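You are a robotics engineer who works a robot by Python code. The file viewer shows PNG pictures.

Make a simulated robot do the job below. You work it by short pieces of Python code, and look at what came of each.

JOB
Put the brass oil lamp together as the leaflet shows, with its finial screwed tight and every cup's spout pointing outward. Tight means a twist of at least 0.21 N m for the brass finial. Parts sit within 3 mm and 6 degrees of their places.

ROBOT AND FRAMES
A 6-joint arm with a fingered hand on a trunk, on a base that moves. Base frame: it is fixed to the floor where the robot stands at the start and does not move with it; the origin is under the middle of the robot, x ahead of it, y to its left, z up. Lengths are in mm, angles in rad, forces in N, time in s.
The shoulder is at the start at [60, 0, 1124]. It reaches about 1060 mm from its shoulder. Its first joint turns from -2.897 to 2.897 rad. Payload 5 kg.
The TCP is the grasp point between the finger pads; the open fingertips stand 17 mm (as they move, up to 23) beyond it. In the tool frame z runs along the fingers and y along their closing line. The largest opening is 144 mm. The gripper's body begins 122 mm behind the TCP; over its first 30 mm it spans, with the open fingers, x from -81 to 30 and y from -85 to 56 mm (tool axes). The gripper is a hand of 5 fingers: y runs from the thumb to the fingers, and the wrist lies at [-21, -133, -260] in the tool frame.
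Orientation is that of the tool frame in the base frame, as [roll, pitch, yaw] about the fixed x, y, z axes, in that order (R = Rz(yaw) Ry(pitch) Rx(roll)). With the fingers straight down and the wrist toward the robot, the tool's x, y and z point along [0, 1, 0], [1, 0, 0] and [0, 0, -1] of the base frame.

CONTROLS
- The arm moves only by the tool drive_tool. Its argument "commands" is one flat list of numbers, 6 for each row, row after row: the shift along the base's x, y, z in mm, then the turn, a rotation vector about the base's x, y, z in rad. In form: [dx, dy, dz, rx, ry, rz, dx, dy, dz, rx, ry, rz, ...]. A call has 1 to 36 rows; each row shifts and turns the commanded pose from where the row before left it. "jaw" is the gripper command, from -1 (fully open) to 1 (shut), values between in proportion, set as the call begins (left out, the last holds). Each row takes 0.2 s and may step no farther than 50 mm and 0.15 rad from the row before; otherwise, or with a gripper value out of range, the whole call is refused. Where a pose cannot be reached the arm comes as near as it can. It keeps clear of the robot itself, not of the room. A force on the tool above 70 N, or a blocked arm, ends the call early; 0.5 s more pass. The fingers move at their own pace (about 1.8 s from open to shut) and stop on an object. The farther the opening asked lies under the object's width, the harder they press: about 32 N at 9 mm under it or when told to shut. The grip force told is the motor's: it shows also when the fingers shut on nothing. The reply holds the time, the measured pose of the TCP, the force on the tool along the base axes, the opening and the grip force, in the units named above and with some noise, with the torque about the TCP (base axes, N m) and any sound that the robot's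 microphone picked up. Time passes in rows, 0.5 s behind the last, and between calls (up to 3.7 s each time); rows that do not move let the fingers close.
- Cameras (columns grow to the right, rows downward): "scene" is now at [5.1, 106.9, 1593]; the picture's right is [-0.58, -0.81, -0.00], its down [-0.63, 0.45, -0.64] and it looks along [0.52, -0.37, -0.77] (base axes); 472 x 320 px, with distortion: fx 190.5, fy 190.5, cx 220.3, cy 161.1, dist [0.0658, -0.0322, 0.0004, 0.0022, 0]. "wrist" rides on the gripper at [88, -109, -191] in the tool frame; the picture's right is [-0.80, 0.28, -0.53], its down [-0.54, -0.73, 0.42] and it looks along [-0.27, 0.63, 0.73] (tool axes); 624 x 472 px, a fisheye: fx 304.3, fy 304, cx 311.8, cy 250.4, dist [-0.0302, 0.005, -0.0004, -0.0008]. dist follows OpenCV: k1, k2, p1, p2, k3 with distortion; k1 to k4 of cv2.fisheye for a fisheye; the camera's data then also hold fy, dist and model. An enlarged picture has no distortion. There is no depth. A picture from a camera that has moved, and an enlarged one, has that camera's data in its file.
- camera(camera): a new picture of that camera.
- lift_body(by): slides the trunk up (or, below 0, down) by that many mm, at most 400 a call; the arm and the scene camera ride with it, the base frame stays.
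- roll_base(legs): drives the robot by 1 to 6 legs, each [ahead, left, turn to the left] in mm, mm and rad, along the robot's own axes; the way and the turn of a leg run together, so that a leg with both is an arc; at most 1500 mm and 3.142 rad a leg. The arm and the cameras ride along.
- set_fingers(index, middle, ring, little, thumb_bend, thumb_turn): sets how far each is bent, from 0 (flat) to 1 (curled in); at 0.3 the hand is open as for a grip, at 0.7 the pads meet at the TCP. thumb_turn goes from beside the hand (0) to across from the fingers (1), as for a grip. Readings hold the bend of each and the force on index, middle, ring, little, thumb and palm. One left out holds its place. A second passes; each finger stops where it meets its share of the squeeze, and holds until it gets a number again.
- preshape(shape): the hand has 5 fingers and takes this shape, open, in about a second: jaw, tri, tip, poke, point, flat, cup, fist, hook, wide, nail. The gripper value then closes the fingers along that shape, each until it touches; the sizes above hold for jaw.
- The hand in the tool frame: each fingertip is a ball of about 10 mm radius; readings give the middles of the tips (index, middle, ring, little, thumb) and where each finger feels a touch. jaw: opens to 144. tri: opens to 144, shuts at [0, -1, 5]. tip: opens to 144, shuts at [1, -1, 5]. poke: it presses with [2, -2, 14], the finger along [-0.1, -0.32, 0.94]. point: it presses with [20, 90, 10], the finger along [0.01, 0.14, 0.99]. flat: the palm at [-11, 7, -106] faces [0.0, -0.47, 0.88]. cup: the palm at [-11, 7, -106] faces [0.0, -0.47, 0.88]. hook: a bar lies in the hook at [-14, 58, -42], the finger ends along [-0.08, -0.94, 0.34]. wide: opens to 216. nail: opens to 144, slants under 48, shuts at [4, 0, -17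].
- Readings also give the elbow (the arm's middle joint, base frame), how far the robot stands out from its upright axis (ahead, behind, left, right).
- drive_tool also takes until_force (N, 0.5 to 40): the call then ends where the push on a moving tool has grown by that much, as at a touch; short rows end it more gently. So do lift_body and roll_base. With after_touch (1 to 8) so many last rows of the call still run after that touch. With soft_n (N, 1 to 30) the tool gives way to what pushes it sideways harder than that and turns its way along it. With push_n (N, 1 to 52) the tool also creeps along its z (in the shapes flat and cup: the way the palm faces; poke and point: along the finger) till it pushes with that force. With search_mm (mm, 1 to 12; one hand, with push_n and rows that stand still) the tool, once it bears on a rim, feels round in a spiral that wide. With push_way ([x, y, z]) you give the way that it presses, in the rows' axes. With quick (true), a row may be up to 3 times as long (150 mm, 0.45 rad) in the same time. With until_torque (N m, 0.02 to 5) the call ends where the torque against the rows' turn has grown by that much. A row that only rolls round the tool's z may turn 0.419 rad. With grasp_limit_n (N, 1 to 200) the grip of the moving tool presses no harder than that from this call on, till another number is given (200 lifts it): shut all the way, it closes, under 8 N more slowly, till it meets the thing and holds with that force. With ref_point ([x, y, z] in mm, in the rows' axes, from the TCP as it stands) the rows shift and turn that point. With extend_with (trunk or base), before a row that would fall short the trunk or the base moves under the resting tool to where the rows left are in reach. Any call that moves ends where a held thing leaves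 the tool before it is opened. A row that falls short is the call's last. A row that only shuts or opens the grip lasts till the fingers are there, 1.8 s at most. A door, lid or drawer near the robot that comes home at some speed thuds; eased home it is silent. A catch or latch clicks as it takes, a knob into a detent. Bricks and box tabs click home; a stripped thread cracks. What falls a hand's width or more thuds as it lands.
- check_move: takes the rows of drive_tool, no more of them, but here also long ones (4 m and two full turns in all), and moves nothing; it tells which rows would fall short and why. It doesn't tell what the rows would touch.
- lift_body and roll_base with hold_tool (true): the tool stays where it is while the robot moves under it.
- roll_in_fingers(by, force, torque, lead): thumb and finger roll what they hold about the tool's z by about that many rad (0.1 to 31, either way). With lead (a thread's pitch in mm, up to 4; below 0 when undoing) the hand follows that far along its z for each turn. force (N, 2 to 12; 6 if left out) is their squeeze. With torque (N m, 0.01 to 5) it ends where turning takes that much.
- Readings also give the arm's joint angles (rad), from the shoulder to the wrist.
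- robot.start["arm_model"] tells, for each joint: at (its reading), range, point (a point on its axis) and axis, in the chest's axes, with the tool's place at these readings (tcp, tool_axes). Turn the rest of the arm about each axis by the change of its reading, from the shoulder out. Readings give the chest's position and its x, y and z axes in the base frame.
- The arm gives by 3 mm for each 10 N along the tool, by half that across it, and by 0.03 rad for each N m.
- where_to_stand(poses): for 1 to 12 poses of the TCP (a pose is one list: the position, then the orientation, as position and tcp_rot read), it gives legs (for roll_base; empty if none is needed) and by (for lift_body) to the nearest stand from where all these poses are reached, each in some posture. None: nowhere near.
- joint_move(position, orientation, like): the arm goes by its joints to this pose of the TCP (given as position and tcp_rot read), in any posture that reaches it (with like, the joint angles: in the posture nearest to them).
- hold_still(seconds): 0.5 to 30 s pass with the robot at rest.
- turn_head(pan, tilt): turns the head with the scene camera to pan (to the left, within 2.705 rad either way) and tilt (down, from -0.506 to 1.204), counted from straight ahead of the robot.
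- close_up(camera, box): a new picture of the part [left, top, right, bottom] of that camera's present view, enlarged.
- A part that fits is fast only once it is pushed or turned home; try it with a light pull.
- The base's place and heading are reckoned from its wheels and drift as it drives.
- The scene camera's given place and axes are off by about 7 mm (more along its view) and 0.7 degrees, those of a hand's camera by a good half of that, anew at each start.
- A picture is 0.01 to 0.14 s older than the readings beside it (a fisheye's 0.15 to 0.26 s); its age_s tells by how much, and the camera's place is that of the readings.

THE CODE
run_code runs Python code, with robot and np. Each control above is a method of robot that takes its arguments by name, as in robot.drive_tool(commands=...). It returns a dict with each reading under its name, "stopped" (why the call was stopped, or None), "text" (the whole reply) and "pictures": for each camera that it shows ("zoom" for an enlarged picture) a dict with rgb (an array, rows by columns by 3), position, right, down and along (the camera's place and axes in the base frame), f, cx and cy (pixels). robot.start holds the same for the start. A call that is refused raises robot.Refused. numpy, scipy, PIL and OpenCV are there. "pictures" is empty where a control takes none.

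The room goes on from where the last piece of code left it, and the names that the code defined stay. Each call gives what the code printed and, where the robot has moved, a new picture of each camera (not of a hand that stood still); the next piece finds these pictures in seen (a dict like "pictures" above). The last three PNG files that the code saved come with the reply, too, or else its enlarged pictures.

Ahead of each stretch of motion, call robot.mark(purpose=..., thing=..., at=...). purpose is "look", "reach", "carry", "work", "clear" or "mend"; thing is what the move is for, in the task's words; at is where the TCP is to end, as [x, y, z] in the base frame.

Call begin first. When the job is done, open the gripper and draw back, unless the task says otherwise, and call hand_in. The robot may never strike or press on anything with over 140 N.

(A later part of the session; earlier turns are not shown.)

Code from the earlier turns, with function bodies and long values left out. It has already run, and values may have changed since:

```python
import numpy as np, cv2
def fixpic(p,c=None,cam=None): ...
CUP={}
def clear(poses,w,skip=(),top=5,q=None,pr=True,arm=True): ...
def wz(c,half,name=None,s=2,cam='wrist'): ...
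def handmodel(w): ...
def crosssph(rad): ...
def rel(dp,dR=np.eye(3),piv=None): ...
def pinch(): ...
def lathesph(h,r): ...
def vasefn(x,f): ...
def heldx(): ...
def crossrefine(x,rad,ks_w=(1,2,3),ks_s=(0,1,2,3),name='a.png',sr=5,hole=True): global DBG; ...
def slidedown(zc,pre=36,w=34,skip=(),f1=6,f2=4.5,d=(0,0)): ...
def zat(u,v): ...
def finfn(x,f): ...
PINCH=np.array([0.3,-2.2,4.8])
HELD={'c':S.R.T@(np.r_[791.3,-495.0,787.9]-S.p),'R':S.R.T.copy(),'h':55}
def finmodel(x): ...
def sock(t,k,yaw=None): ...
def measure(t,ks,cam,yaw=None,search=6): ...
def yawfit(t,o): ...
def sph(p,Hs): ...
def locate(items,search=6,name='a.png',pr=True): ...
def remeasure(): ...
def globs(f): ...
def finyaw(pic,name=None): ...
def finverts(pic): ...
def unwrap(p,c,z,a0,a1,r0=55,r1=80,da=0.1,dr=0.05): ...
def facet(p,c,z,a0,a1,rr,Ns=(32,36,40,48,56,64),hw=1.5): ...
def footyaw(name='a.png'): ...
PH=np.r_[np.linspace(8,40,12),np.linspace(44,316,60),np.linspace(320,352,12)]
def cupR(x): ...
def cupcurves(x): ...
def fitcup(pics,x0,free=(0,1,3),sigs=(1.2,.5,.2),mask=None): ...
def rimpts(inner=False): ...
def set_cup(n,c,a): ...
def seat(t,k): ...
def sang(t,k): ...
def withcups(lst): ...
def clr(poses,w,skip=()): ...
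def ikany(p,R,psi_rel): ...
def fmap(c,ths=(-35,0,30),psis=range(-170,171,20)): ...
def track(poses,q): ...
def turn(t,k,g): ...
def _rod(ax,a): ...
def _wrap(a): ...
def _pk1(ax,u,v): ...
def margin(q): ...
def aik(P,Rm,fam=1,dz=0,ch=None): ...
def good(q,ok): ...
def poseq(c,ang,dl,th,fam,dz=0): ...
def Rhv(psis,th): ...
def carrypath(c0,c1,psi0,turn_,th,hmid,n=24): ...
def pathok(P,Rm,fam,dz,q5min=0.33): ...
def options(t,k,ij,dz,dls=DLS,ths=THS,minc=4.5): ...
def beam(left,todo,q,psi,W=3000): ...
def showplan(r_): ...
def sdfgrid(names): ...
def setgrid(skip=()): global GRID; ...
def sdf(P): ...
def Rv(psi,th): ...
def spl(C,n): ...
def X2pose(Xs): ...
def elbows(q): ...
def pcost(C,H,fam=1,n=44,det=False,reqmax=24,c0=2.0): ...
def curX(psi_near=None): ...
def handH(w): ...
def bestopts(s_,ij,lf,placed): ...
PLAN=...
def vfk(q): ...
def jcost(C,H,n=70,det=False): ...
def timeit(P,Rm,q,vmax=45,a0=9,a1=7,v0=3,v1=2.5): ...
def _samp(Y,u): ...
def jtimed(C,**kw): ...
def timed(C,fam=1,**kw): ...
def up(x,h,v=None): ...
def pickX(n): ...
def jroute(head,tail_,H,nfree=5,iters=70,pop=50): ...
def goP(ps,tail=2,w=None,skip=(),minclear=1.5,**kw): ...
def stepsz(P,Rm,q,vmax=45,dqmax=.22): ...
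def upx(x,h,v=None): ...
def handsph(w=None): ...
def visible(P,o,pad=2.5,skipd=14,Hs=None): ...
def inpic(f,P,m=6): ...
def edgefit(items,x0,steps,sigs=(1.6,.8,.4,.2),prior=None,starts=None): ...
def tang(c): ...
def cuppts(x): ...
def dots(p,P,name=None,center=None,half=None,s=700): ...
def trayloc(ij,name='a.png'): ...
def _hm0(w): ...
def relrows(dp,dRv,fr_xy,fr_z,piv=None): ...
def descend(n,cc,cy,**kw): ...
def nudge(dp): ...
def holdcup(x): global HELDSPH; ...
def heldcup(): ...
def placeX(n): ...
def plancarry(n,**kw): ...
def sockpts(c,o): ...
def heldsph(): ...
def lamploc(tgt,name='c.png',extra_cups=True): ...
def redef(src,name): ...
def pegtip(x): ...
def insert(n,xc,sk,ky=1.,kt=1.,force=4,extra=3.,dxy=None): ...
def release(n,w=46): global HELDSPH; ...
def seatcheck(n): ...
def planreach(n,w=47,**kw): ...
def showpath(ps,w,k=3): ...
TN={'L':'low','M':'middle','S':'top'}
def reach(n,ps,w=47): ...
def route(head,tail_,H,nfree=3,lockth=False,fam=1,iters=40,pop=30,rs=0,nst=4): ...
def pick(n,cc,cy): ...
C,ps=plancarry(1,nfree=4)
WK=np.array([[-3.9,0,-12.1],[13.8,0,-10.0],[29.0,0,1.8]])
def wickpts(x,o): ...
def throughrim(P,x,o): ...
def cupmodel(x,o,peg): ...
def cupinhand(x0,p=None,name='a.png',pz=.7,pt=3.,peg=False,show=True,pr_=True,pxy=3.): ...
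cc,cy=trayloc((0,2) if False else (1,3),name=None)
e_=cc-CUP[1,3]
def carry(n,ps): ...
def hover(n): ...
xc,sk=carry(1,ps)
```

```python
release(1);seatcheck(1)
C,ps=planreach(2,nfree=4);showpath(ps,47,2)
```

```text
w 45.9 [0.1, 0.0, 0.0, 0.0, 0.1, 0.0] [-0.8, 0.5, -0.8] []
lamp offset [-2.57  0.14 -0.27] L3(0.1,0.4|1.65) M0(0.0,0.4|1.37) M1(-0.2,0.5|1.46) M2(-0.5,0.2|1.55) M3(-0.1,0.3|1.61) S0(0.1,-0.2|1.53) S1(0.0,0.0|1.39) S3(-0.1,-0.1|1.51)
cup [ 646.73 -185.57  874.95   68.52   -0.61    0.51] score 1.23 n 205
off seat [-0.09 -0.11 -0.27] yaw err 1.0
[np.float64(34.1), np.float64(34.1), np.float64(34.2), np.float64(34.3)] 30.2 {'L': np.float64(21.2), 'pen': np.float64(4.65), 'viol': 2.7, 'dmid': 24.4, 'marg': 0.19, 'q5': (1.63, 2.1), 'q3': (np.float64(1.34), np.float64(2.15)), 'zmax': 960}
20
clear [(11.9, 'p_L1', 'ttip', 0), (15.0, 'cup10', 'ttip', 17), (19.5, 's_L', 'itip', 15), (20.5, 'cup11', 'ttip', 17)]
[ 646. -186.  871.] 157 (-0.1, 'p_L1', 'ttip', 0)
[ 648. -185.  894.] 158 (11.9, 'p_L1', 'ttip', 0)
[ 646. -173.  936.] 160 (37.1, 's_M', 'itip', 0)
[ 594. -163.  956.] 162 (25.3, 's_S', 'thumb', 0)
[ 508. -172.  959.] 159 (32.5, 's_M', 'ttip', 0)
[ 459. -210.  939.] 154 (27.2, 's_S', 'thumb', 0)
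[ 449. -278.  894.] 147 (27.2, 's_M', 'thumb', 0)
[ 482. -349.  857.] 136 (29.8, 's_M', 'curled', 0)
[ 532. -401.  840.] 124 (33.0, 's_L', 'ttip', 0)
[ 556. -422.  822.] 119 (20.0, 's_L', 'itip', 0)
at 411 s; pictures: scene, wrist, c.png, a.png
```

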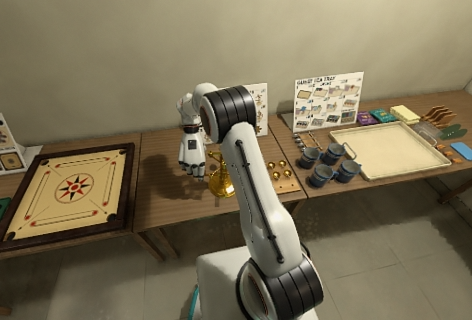

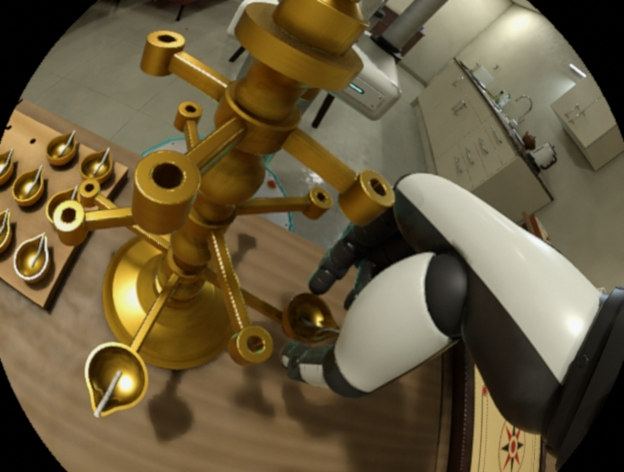

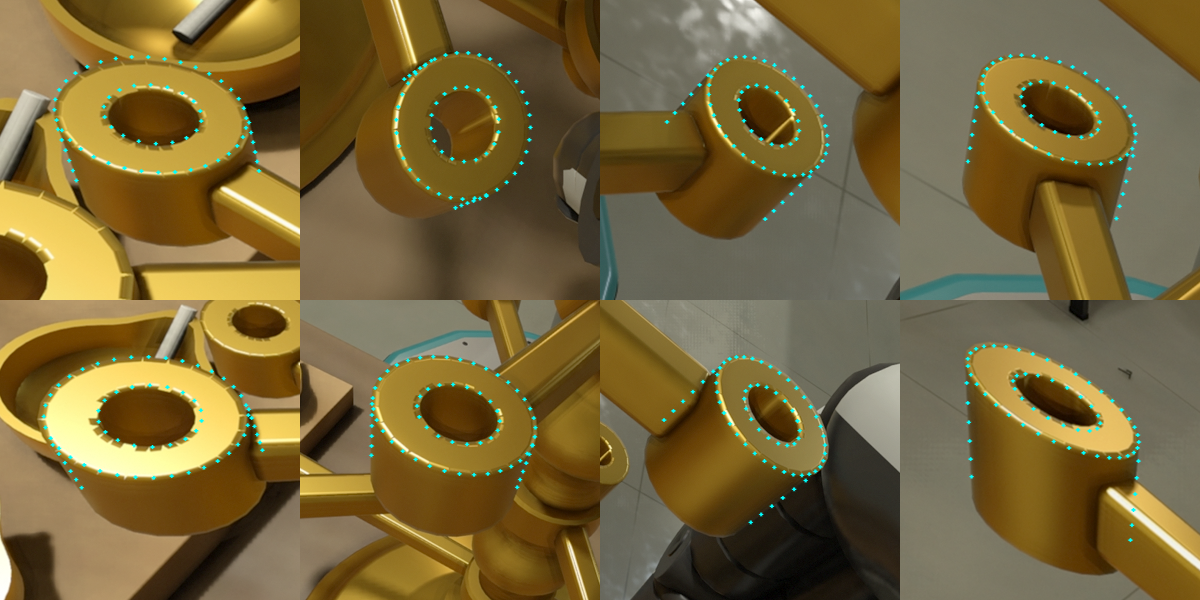

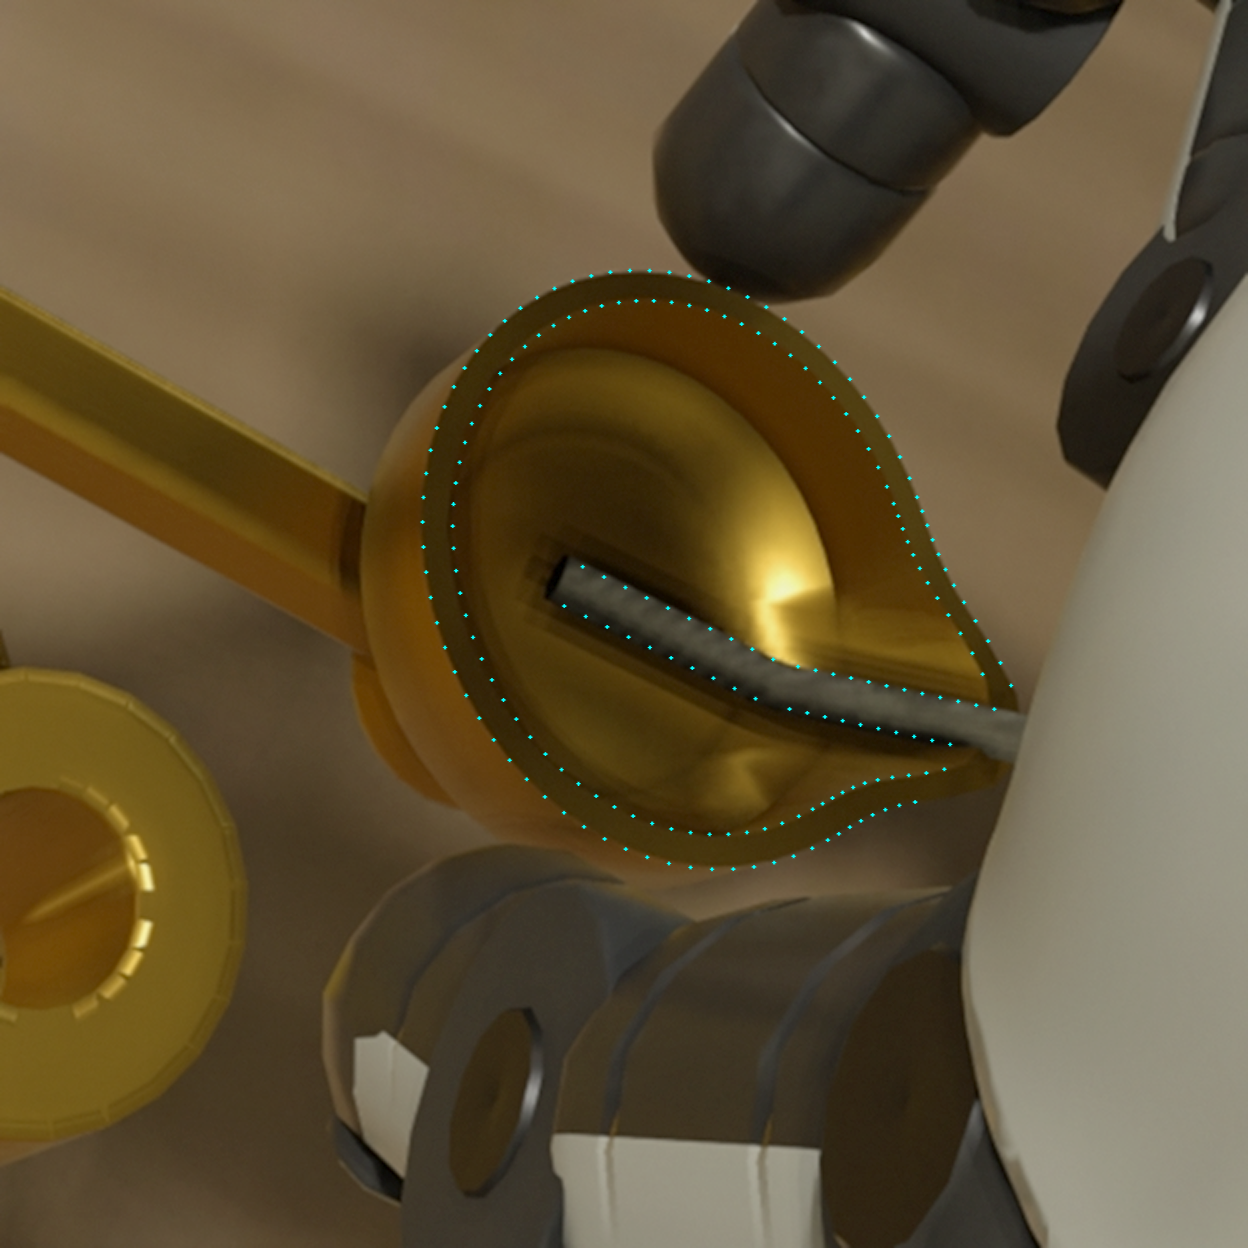

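```python
import inspect
print(len(ps))
cc,cy=reach(2,ps)
print(cc,cy)
```

```text
20
t 415.9 rows 22 smin 0.29 err [-1.32 -0.89 -0.44] [-0.68 -0.42 -0.28] F [0.41, 0.23, 0.14] w 45.9 ff 0.0 0.0 q [0.61 0.77 0.   1.73 0.15 1.61 2.29] stop: None []
offset [-3.49  0.56 -1.03] n 598 score 1.17 own [ -0.2    0.1  166.03]
[ 552.84 -422.11  792.97] 166.0309848349694
at 416 s; pictures: scene, wrist, a.png
```

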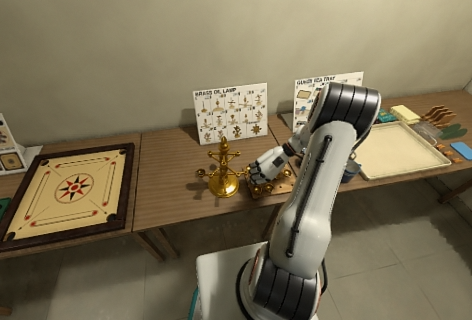

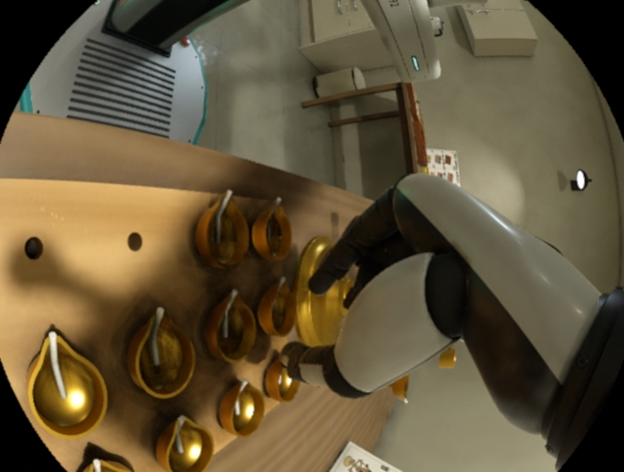

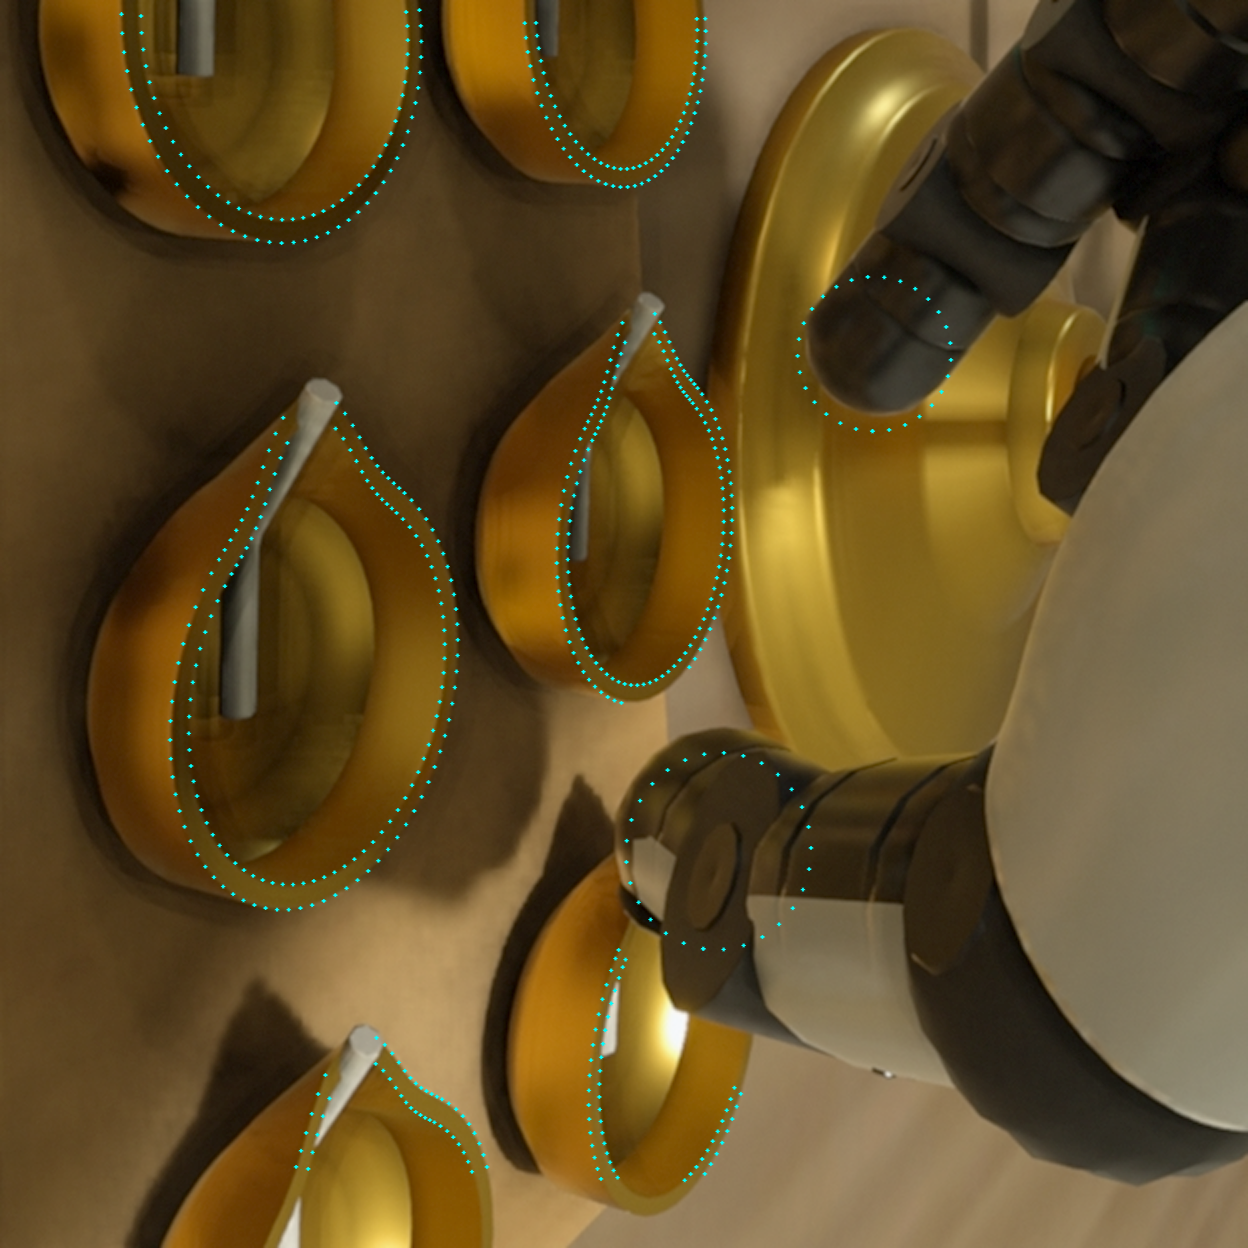

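```python
xc=pick(2,cc,cy)
C,ps=plancarry(2,nfree=4); showpath(ps,38)
```

```text
dp [ -2.41   1.61 -24.59] dR [0.67 0.42 1.01]
t 417.8 rows 8 smin 0.37 err [-1.27  0.21  0.7 ] [-0.1  -0.13  0.1 ] F [0.25, -0.28, -0.2] w 45.9 ff 0.0 0.1 q [0.61 0.83 0.   1.7  0.15 1.59 2.27] stop: None []
offset [-3.51  1.58  0.74] n 535 score 1.23 own [ -0.18   0.04 165.42]
left over [ 0.18 -0.15  0.76] [0.0, 0.0, 0.1, 0.0, 0.1, 0.1]
{'position': [551.4, -421.9, 794.7], 'tcp_rot': [3.123, 0.612, -2.638], 'wrist_force': [0.0, -0.2, -0.5], 'ft_torque': [0.02, -0.04, 0.01], 'width': 35.5, 'grip_force': 8.0, 'stopped': None}
  tips [-0.4, 26.2, 5.9] [-0.5, -29.4, 3.5] ff [6.9, 0.1, 0.0, 0.1, 6.8, 0.1]
[[0.6, 18.7, 5.0], None, None, None, [-1.7, -20.7, 4.2]] [0.13, -0.18, 0.09]
offset [-3.42  1.32  0.68] n 537 score 1.20 own [  1.07   0.39 164.76]
cup [ 552.52 -421.22  794.92  169.78    0.75    0.98] score 1.16 n 136
in hand [-1.53  0.66  1.58] cup-pinch [-0.16 -0.2   1.09]
[np.float64(34.8), np.float64(35.1), np.float64(35.2), np.float64(35.5)] 34.1 {'L': np.float64(13.9), 'pen': np.float64(21.41), 'viol': 9.3, 'dmid': 19.9, 'marg': 0.5, 'q5': (1.59, 2.36), 'q3': (np.float64(1.29), np.float64(1.71)), 'zmax': 909}
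19
clear [(7.7, 's_M', 'thumb', 15), (10.8, 's_L', 'held', 15), (17.1, 's_S', 'curled', 14), (21.9, 'cup20', 'ttip', 0)]
[ 554. -421.  791.] 119 (-10.8, 'tray', 'held', 0)
[ 553. -422.  821.] 122 (16.6, 'tray', 'held', 0)
[ 550. -426.  838.] 139 (21.1, 's_L', 'held', 0)
[ 542. -429.  854.] 161 (25.7, 's_L', 'held', 0)
[ 545. -408.  890.] -180 (24.9, 's_L', 'held', 0)
[ 564. -386.  909.] -163 (18.3, 's_M', 'thumb', 0)
[ 569. -380.  897.] -159 (7.7, 's_M', 'thumb', 0)
at 419 s; pictures: scene, wrist, a.png
```

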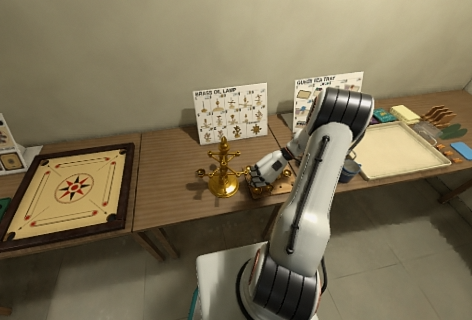

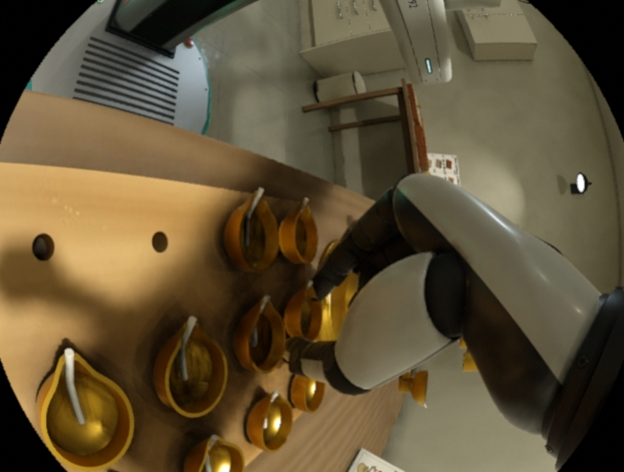

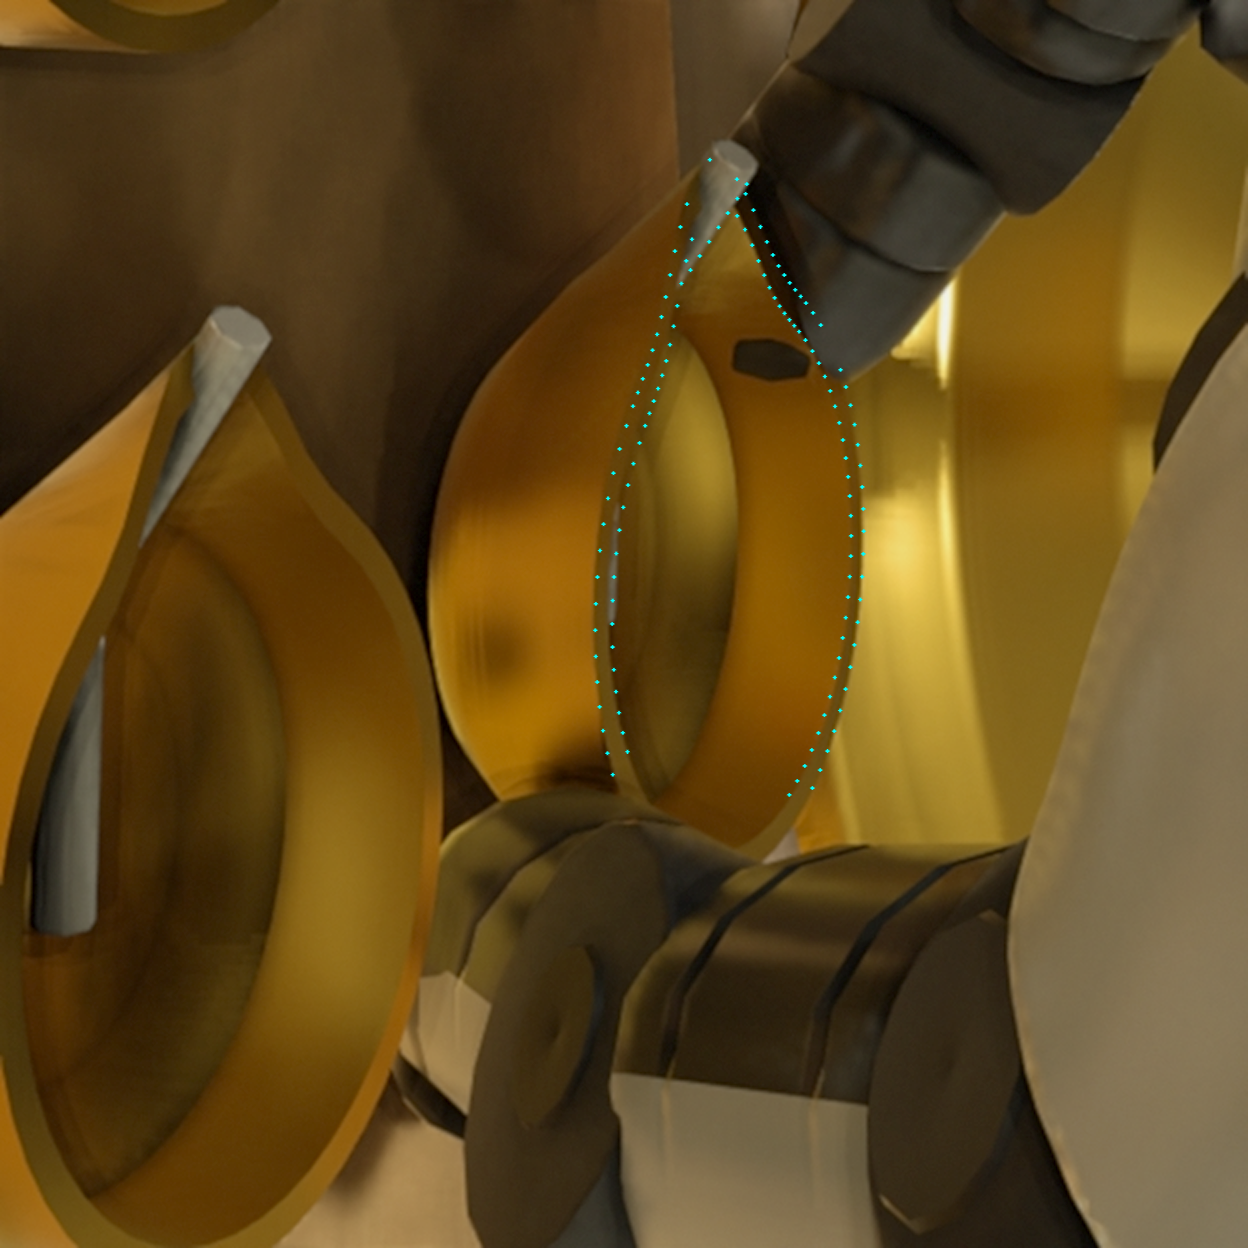

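```python
xc,sk=carry(2,ps)
```

```text
t 423.9 rows 21 smin 0.23 err [0.2  2.25 0.28] [-0.07  0.05 -0.29] F [0.27, -0.12, -1.06] w 35.4 ff 7.0 6.8 q [ 0.17  0.87  0.    1.29 -0.98  2.34  1.3 ] stop: None []
lamp offset [-3.37 -0.59 -0.4 ] L3(-0.0,0.3|1.31) M3(-0.2,-0.1|1.82)
cup [ 569.86 -378.14  901.35 -110.95    0.46    0.45] score 1.54 n 169
moved in hand [ 0.47 -0.61  0.48 -2.03  1.47 -0.61] socket - peg [ -3.85  -2.43 -12.52]
at 424 s; pictures: scene, wrist, c.png, a.png
```

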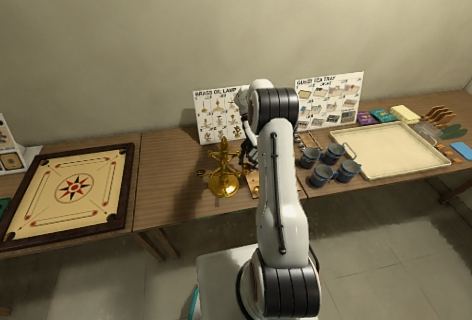

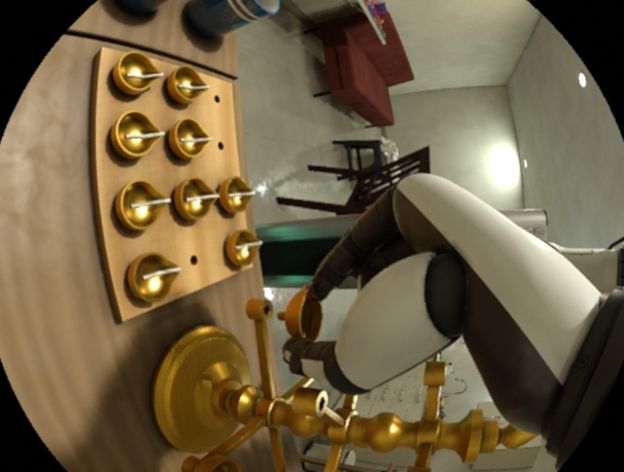

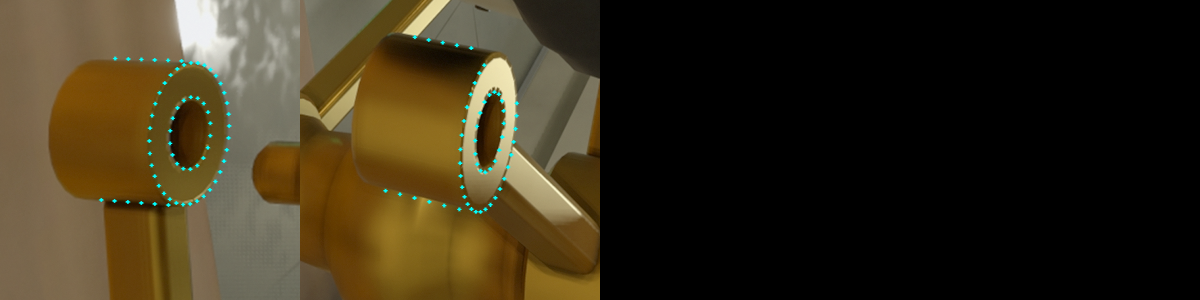

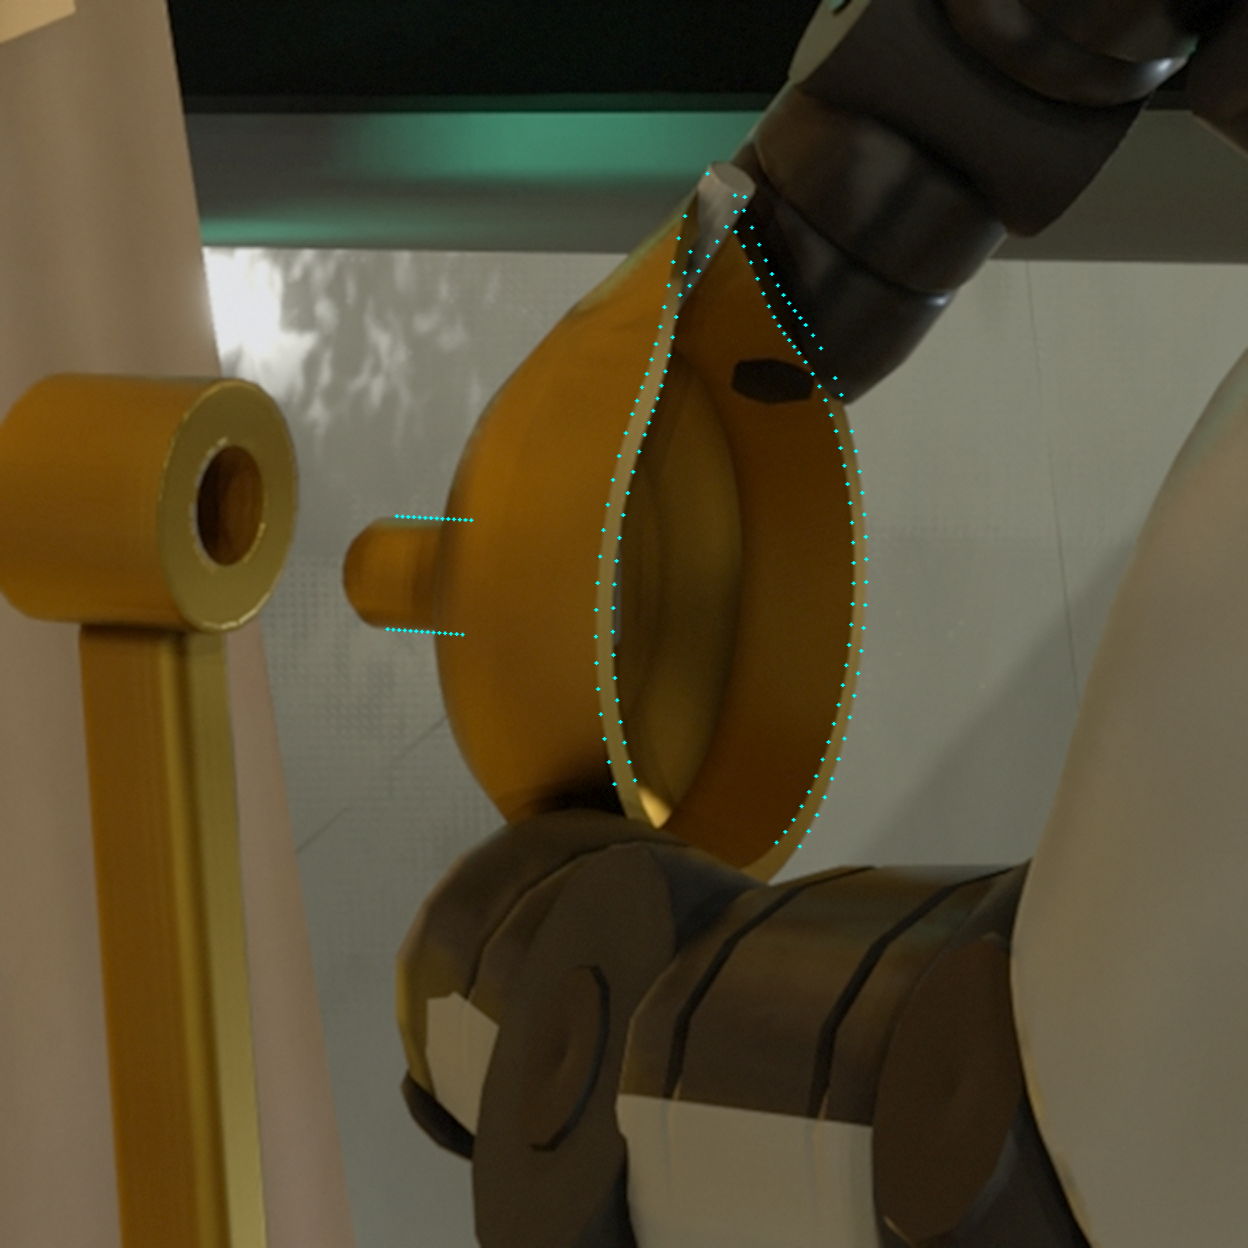

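```python
holdcup(xc); r=insert(2,xc,sk,ky=.8,kt=.6,extra=2.5)
x=cupinhand(heldcup(),pz=1.5,pt=1.5); e,_=lamploc(None); print('off seat',x[:3]-e-seat('L',3))
```

```text
dp [ -3.85  -2.43 -12.52] dR [-0.28 -0.27 -1.24]
t 427.1 rows 12 smin 0.24 err [1.78 0.88 2.4 ] [ 0.04 -0.09  0.17] F [0.0, -0.4, 0.5] w 35.5 ff 6.8 6.9 q [ 0.18  0.9   0.    1.31 -0.92  2.25  1.37] stop: stopped in row 12: the force on the tool changed by as much as was asked; the commanded pose now lies on the row's line, as far along as the tool got []
tip went [ -2.2   -3.6  -26.93] to seat -26.515694317349016 F [0.0, -0.4, 0.5] [-0.01, 0.04, -0.03]
cup [ 565.45 -379.81  874.49 -111.74    0.16    0.05] score 1.52 n 142
lamp offset [-5.08  3.86 -1.66] M3(0.0,-0.0|1.77)
off seat [ 1.53 -4.07  0.64]
at 427 s; pictures: scene, wrist, a.png, c.png
```

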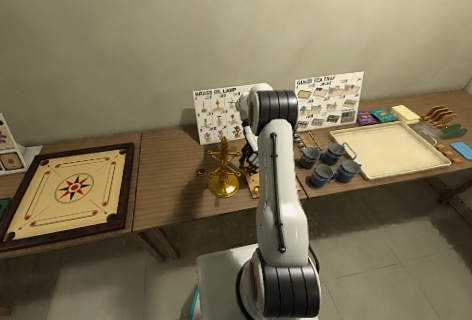

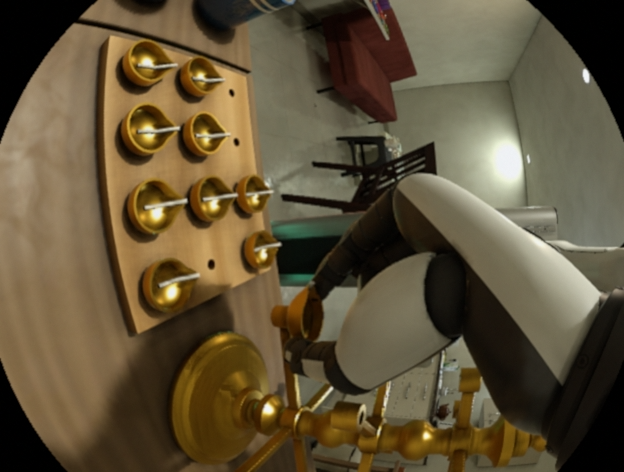

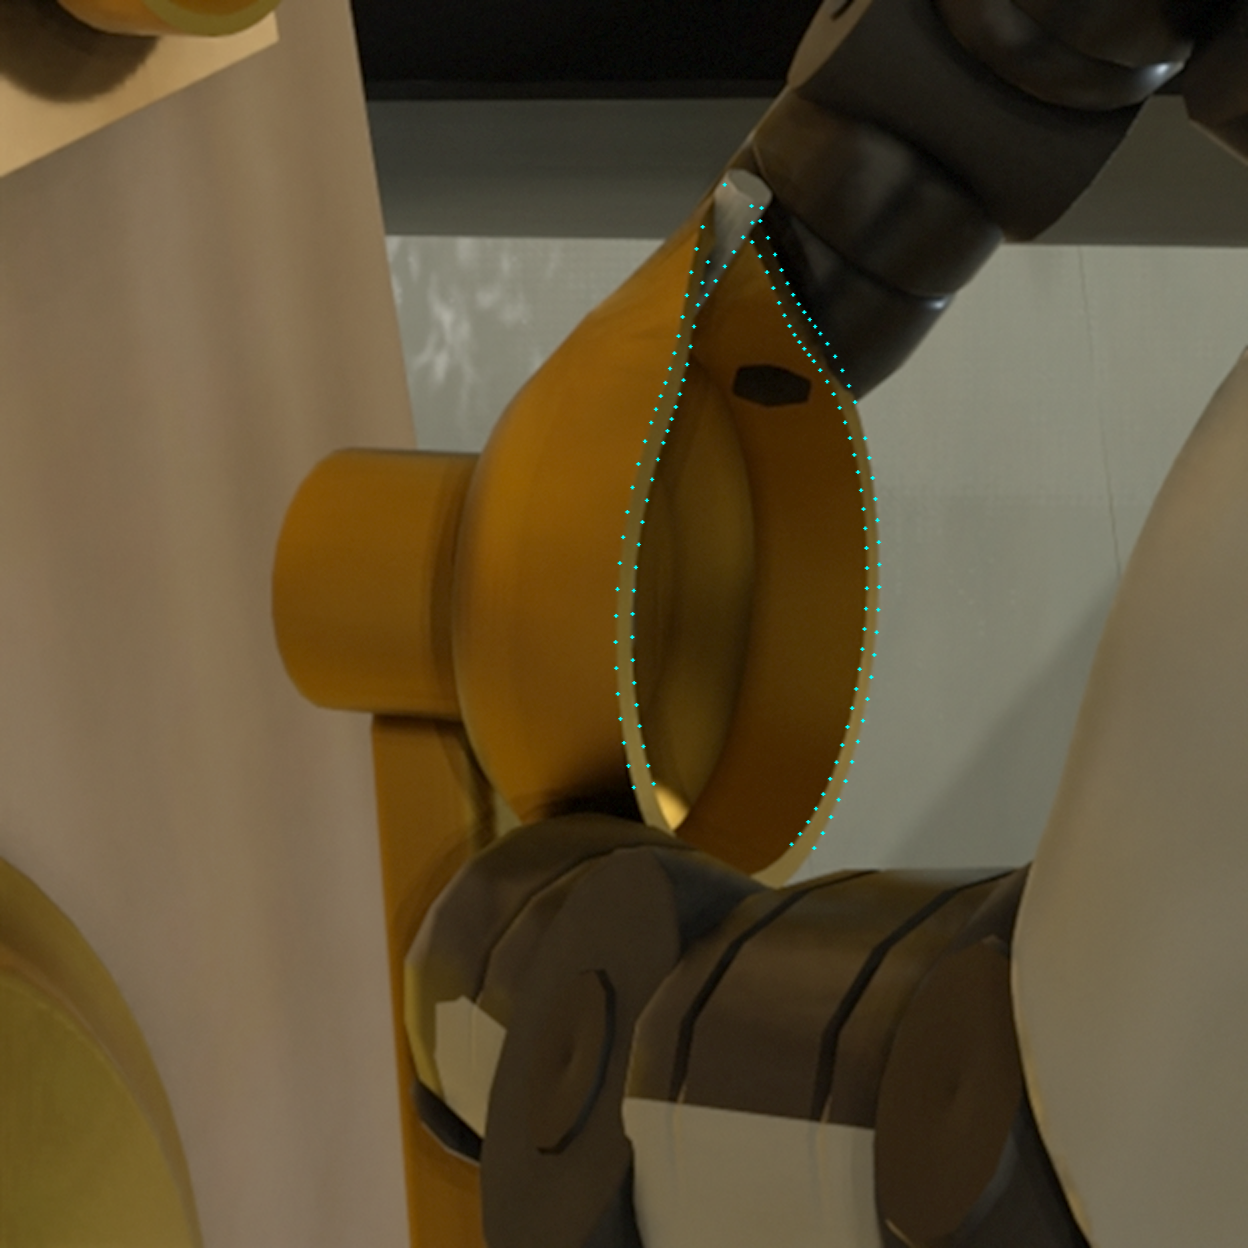

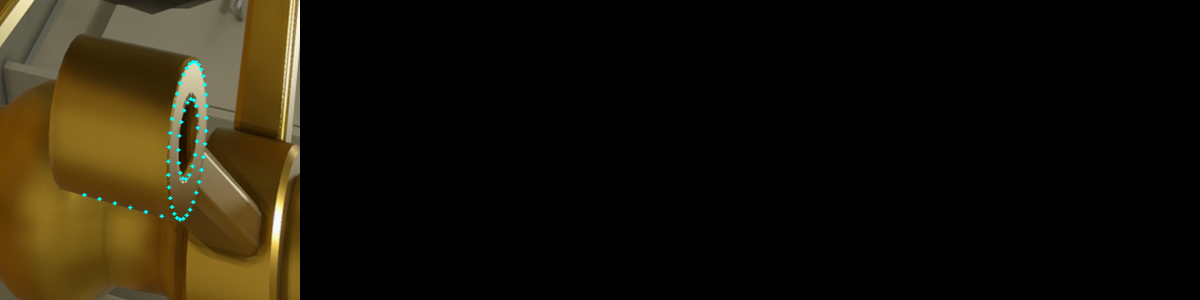

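```python
release(2)
e=np.array([-3.4,-.6,-.4]);x=cupinhand(np.r_[seat('L',3)+e,sang('L',3),0,0],pz=2.5,pt=1.5);print('off seat',x[:3]-e-seat('L',3),'yaw err %.1f'%((x[3]-sang('L',3)+180)%360-180))
C,ps=planreach(3,nfree=4); showpath(ps,47,2)
```

```text
w 44.9 [0.1, 0.0, 0.0, 0.1, 0.1, 0.0] [-0.7, -0.4, -0.3] []
cup [ 566.33 -380.46  875.21 -111.55   -0.03   -0.13] score 1.68 n 174
off seat [ 0.73 -0.26  0.11] yaw err 1.0
[np.float64(33.3), np.float64(33.3), np.float64(33.7), np.float64(34.1)] 30.0 {'L': np.float64(15.8), 'pen': np.float64(14.31), 'viol': 5.0, 'dmid': 24.8, 'marg': 0.39, 'q5': (1.83, 2.47), 'q3': (np.float64(1.08), np.float64(1.41)), 'zmax': 908}
19
clear [(3.5, 'p_L3', 'ttip', 0), (15.0, 'cup12', 'ttip', 16), (15.0, 's_M', 'thumb', 0), (18.5, 'cup11', 'itip', 16)]
[ 567. -381.  870.] -160 (0.3, 'p_L3', 'ttip', 0)
[ 568. -387.  884.] -163 (3.5, 'p_L3', 'ttip', 0)
[ 572. -410.  893.] -173 (14.1, 'p_L3', 'itip', 0)
[ 579. -445.  900.] 171 (30.1, 'p_L3', 'itip', 0)
[ 585. -482.  906.] 154 (53.9, 'p_L3', 'itip', 0)
[ 588. -516.  908.] 139 (79.6, 'p_L3', 'itip', 0)
[ 581. -533.  899.] 132 (91.3, 'p_L3', 'itip', 0)
[ 551. -534.  868.] 125 (62.1, 'cup22', 'ttip', 0)
[ 528. -538.  837.] 118 (35.5, 'cup22', 'ttip', 0)
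[ 526. -539.  815.] 117 (15.0, 'cup12', 'ttip', 0)
at 429 s; pictures: scene, wrist, a.png
```

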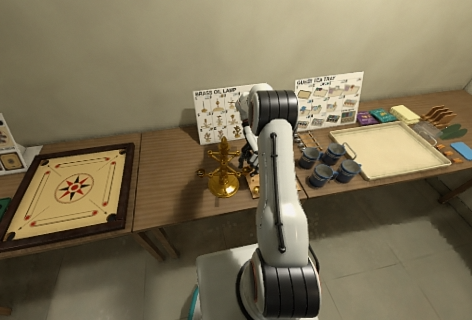

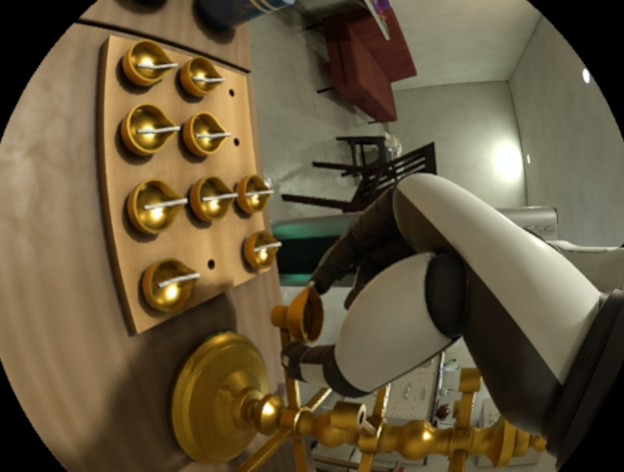

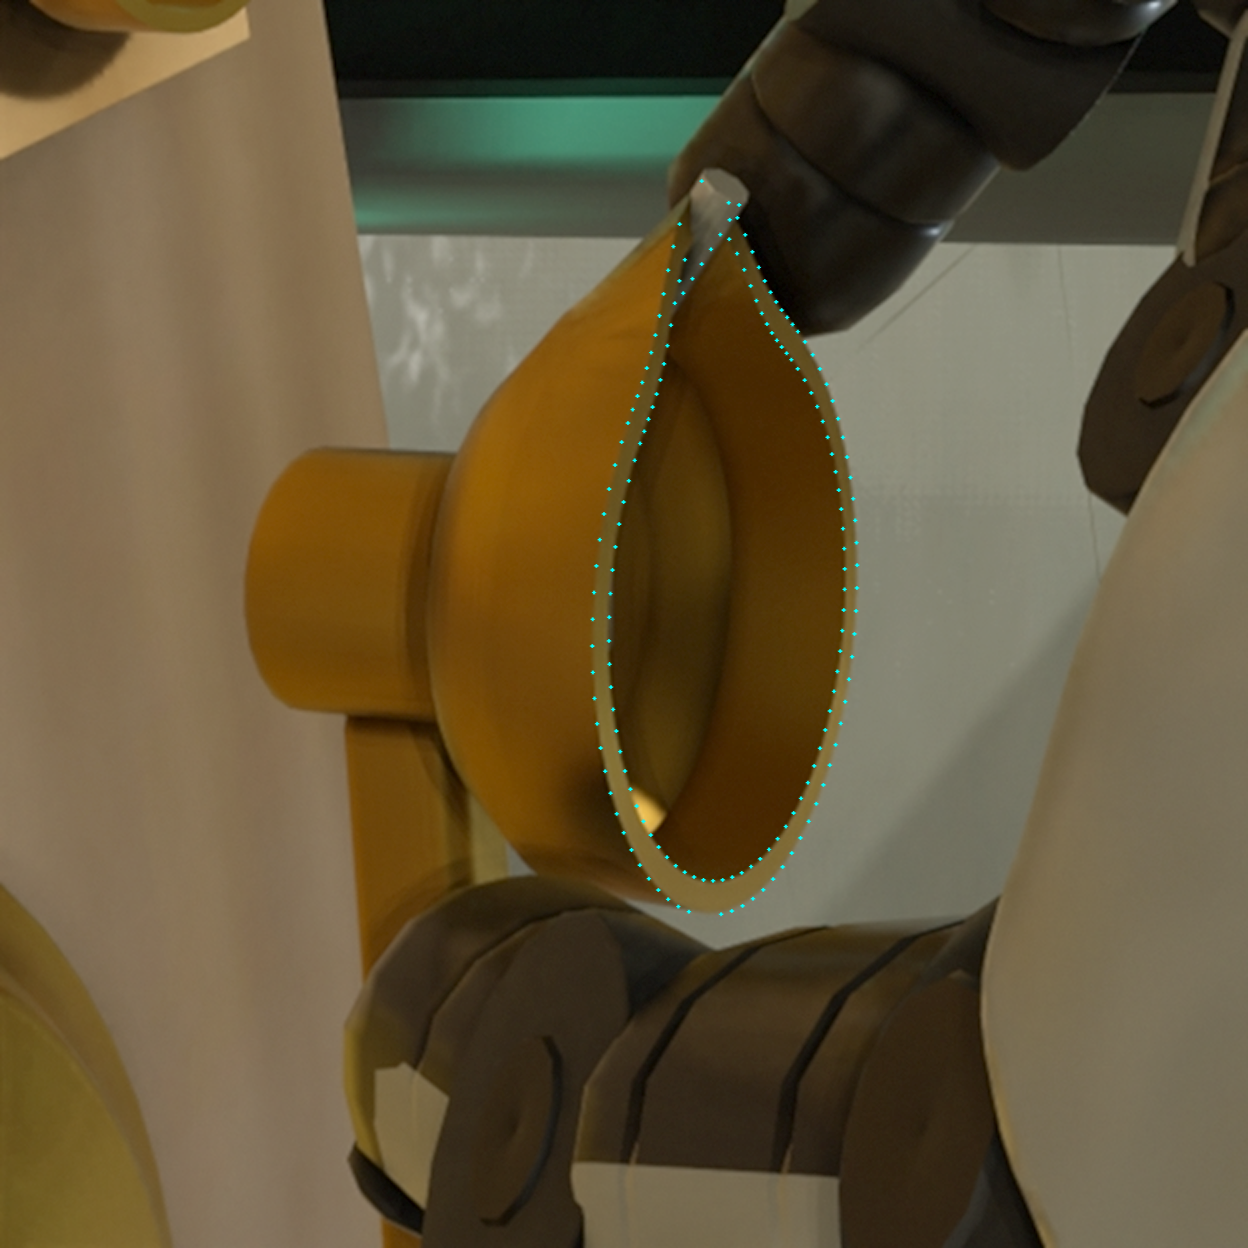

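```python
set_cup('p_L3',x[:3],x[3])
for p,R in ps[:7]:
    print((p+R@PINCH).round(1),clear([(p,R)],45,pr=False)[:3])
set_cup('p_L3',seat('L',3),sang('L',3))
```

```text
[ 566.8 -380.8  870.1] [(2.1, 'p_L3', 'ttip', 0), (12.3, 's_M', 'thumb', 0), (14.0, 's_L', 'ttip', 0)]
[ 566.9 -381.5  877.4] [(2.4, 'p_L3', 'ttip', 0), (11.6, 's_M', 'thumb', 0), (18.4, 's_L', 'ttip', 0)]
[ 567.9 -386.7  883.8] [(5.1, 'p_L3', 'ttip', 0), (15.5, 's_M', 'thumb', 0), (23.3, 's_L', 'ttip', 0)]
[ 569.8 -396.3  888.5] [(10.4, 'p_L3', 'itip', 0), (25.0, 's_M', 'thumb', 0), (29.2, 's_L', 'ttip', 0)]
[ 572.3 -409.6  892.6] [(11.6, 'p_L3', 'itip', 0), (39.2, 's_L', 'ttip', 0), (41.4, 's_M', 'thumb', 0)]
[ 575.5 -426.6  896.6] [(18.2, 'p_L3', 'itip', 0), (48.8, 's_L', 'itip', 0), (57.7, 's_M', 'ttip', 0)]
[ 578.8 -444.9  900.2] [(28.7, 'p_L3', 'itip', 0), (59.3, 's_L', 'itip', 0), (76.4, 's_S', 'curled', 0)]
at 429 s; pictures: none, as the robot has not moved
```

```python
cc,cy=reach(3,ps);print(cc,cy)
```

```text
t 433.1 rows 21 smin 0.18 err [-2.57 -0.38 -1.22] [0.07 0.01 0.02] F [-0.13, 0.17, -0.26] w 44.9 ff 0.0 0.0 q [ 0.74  0.92  0.    1.41 -0.11  1.83  2.3 ] stop: None []
offset [-3.15  1.88 -0.76] n 549 score 1.21 own [ -0.04   0.05 165.66]
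[ 522.89 -536.91  793.24] 165.65712017178134
at 433 s; pictures: scene, wrist, a.png
```

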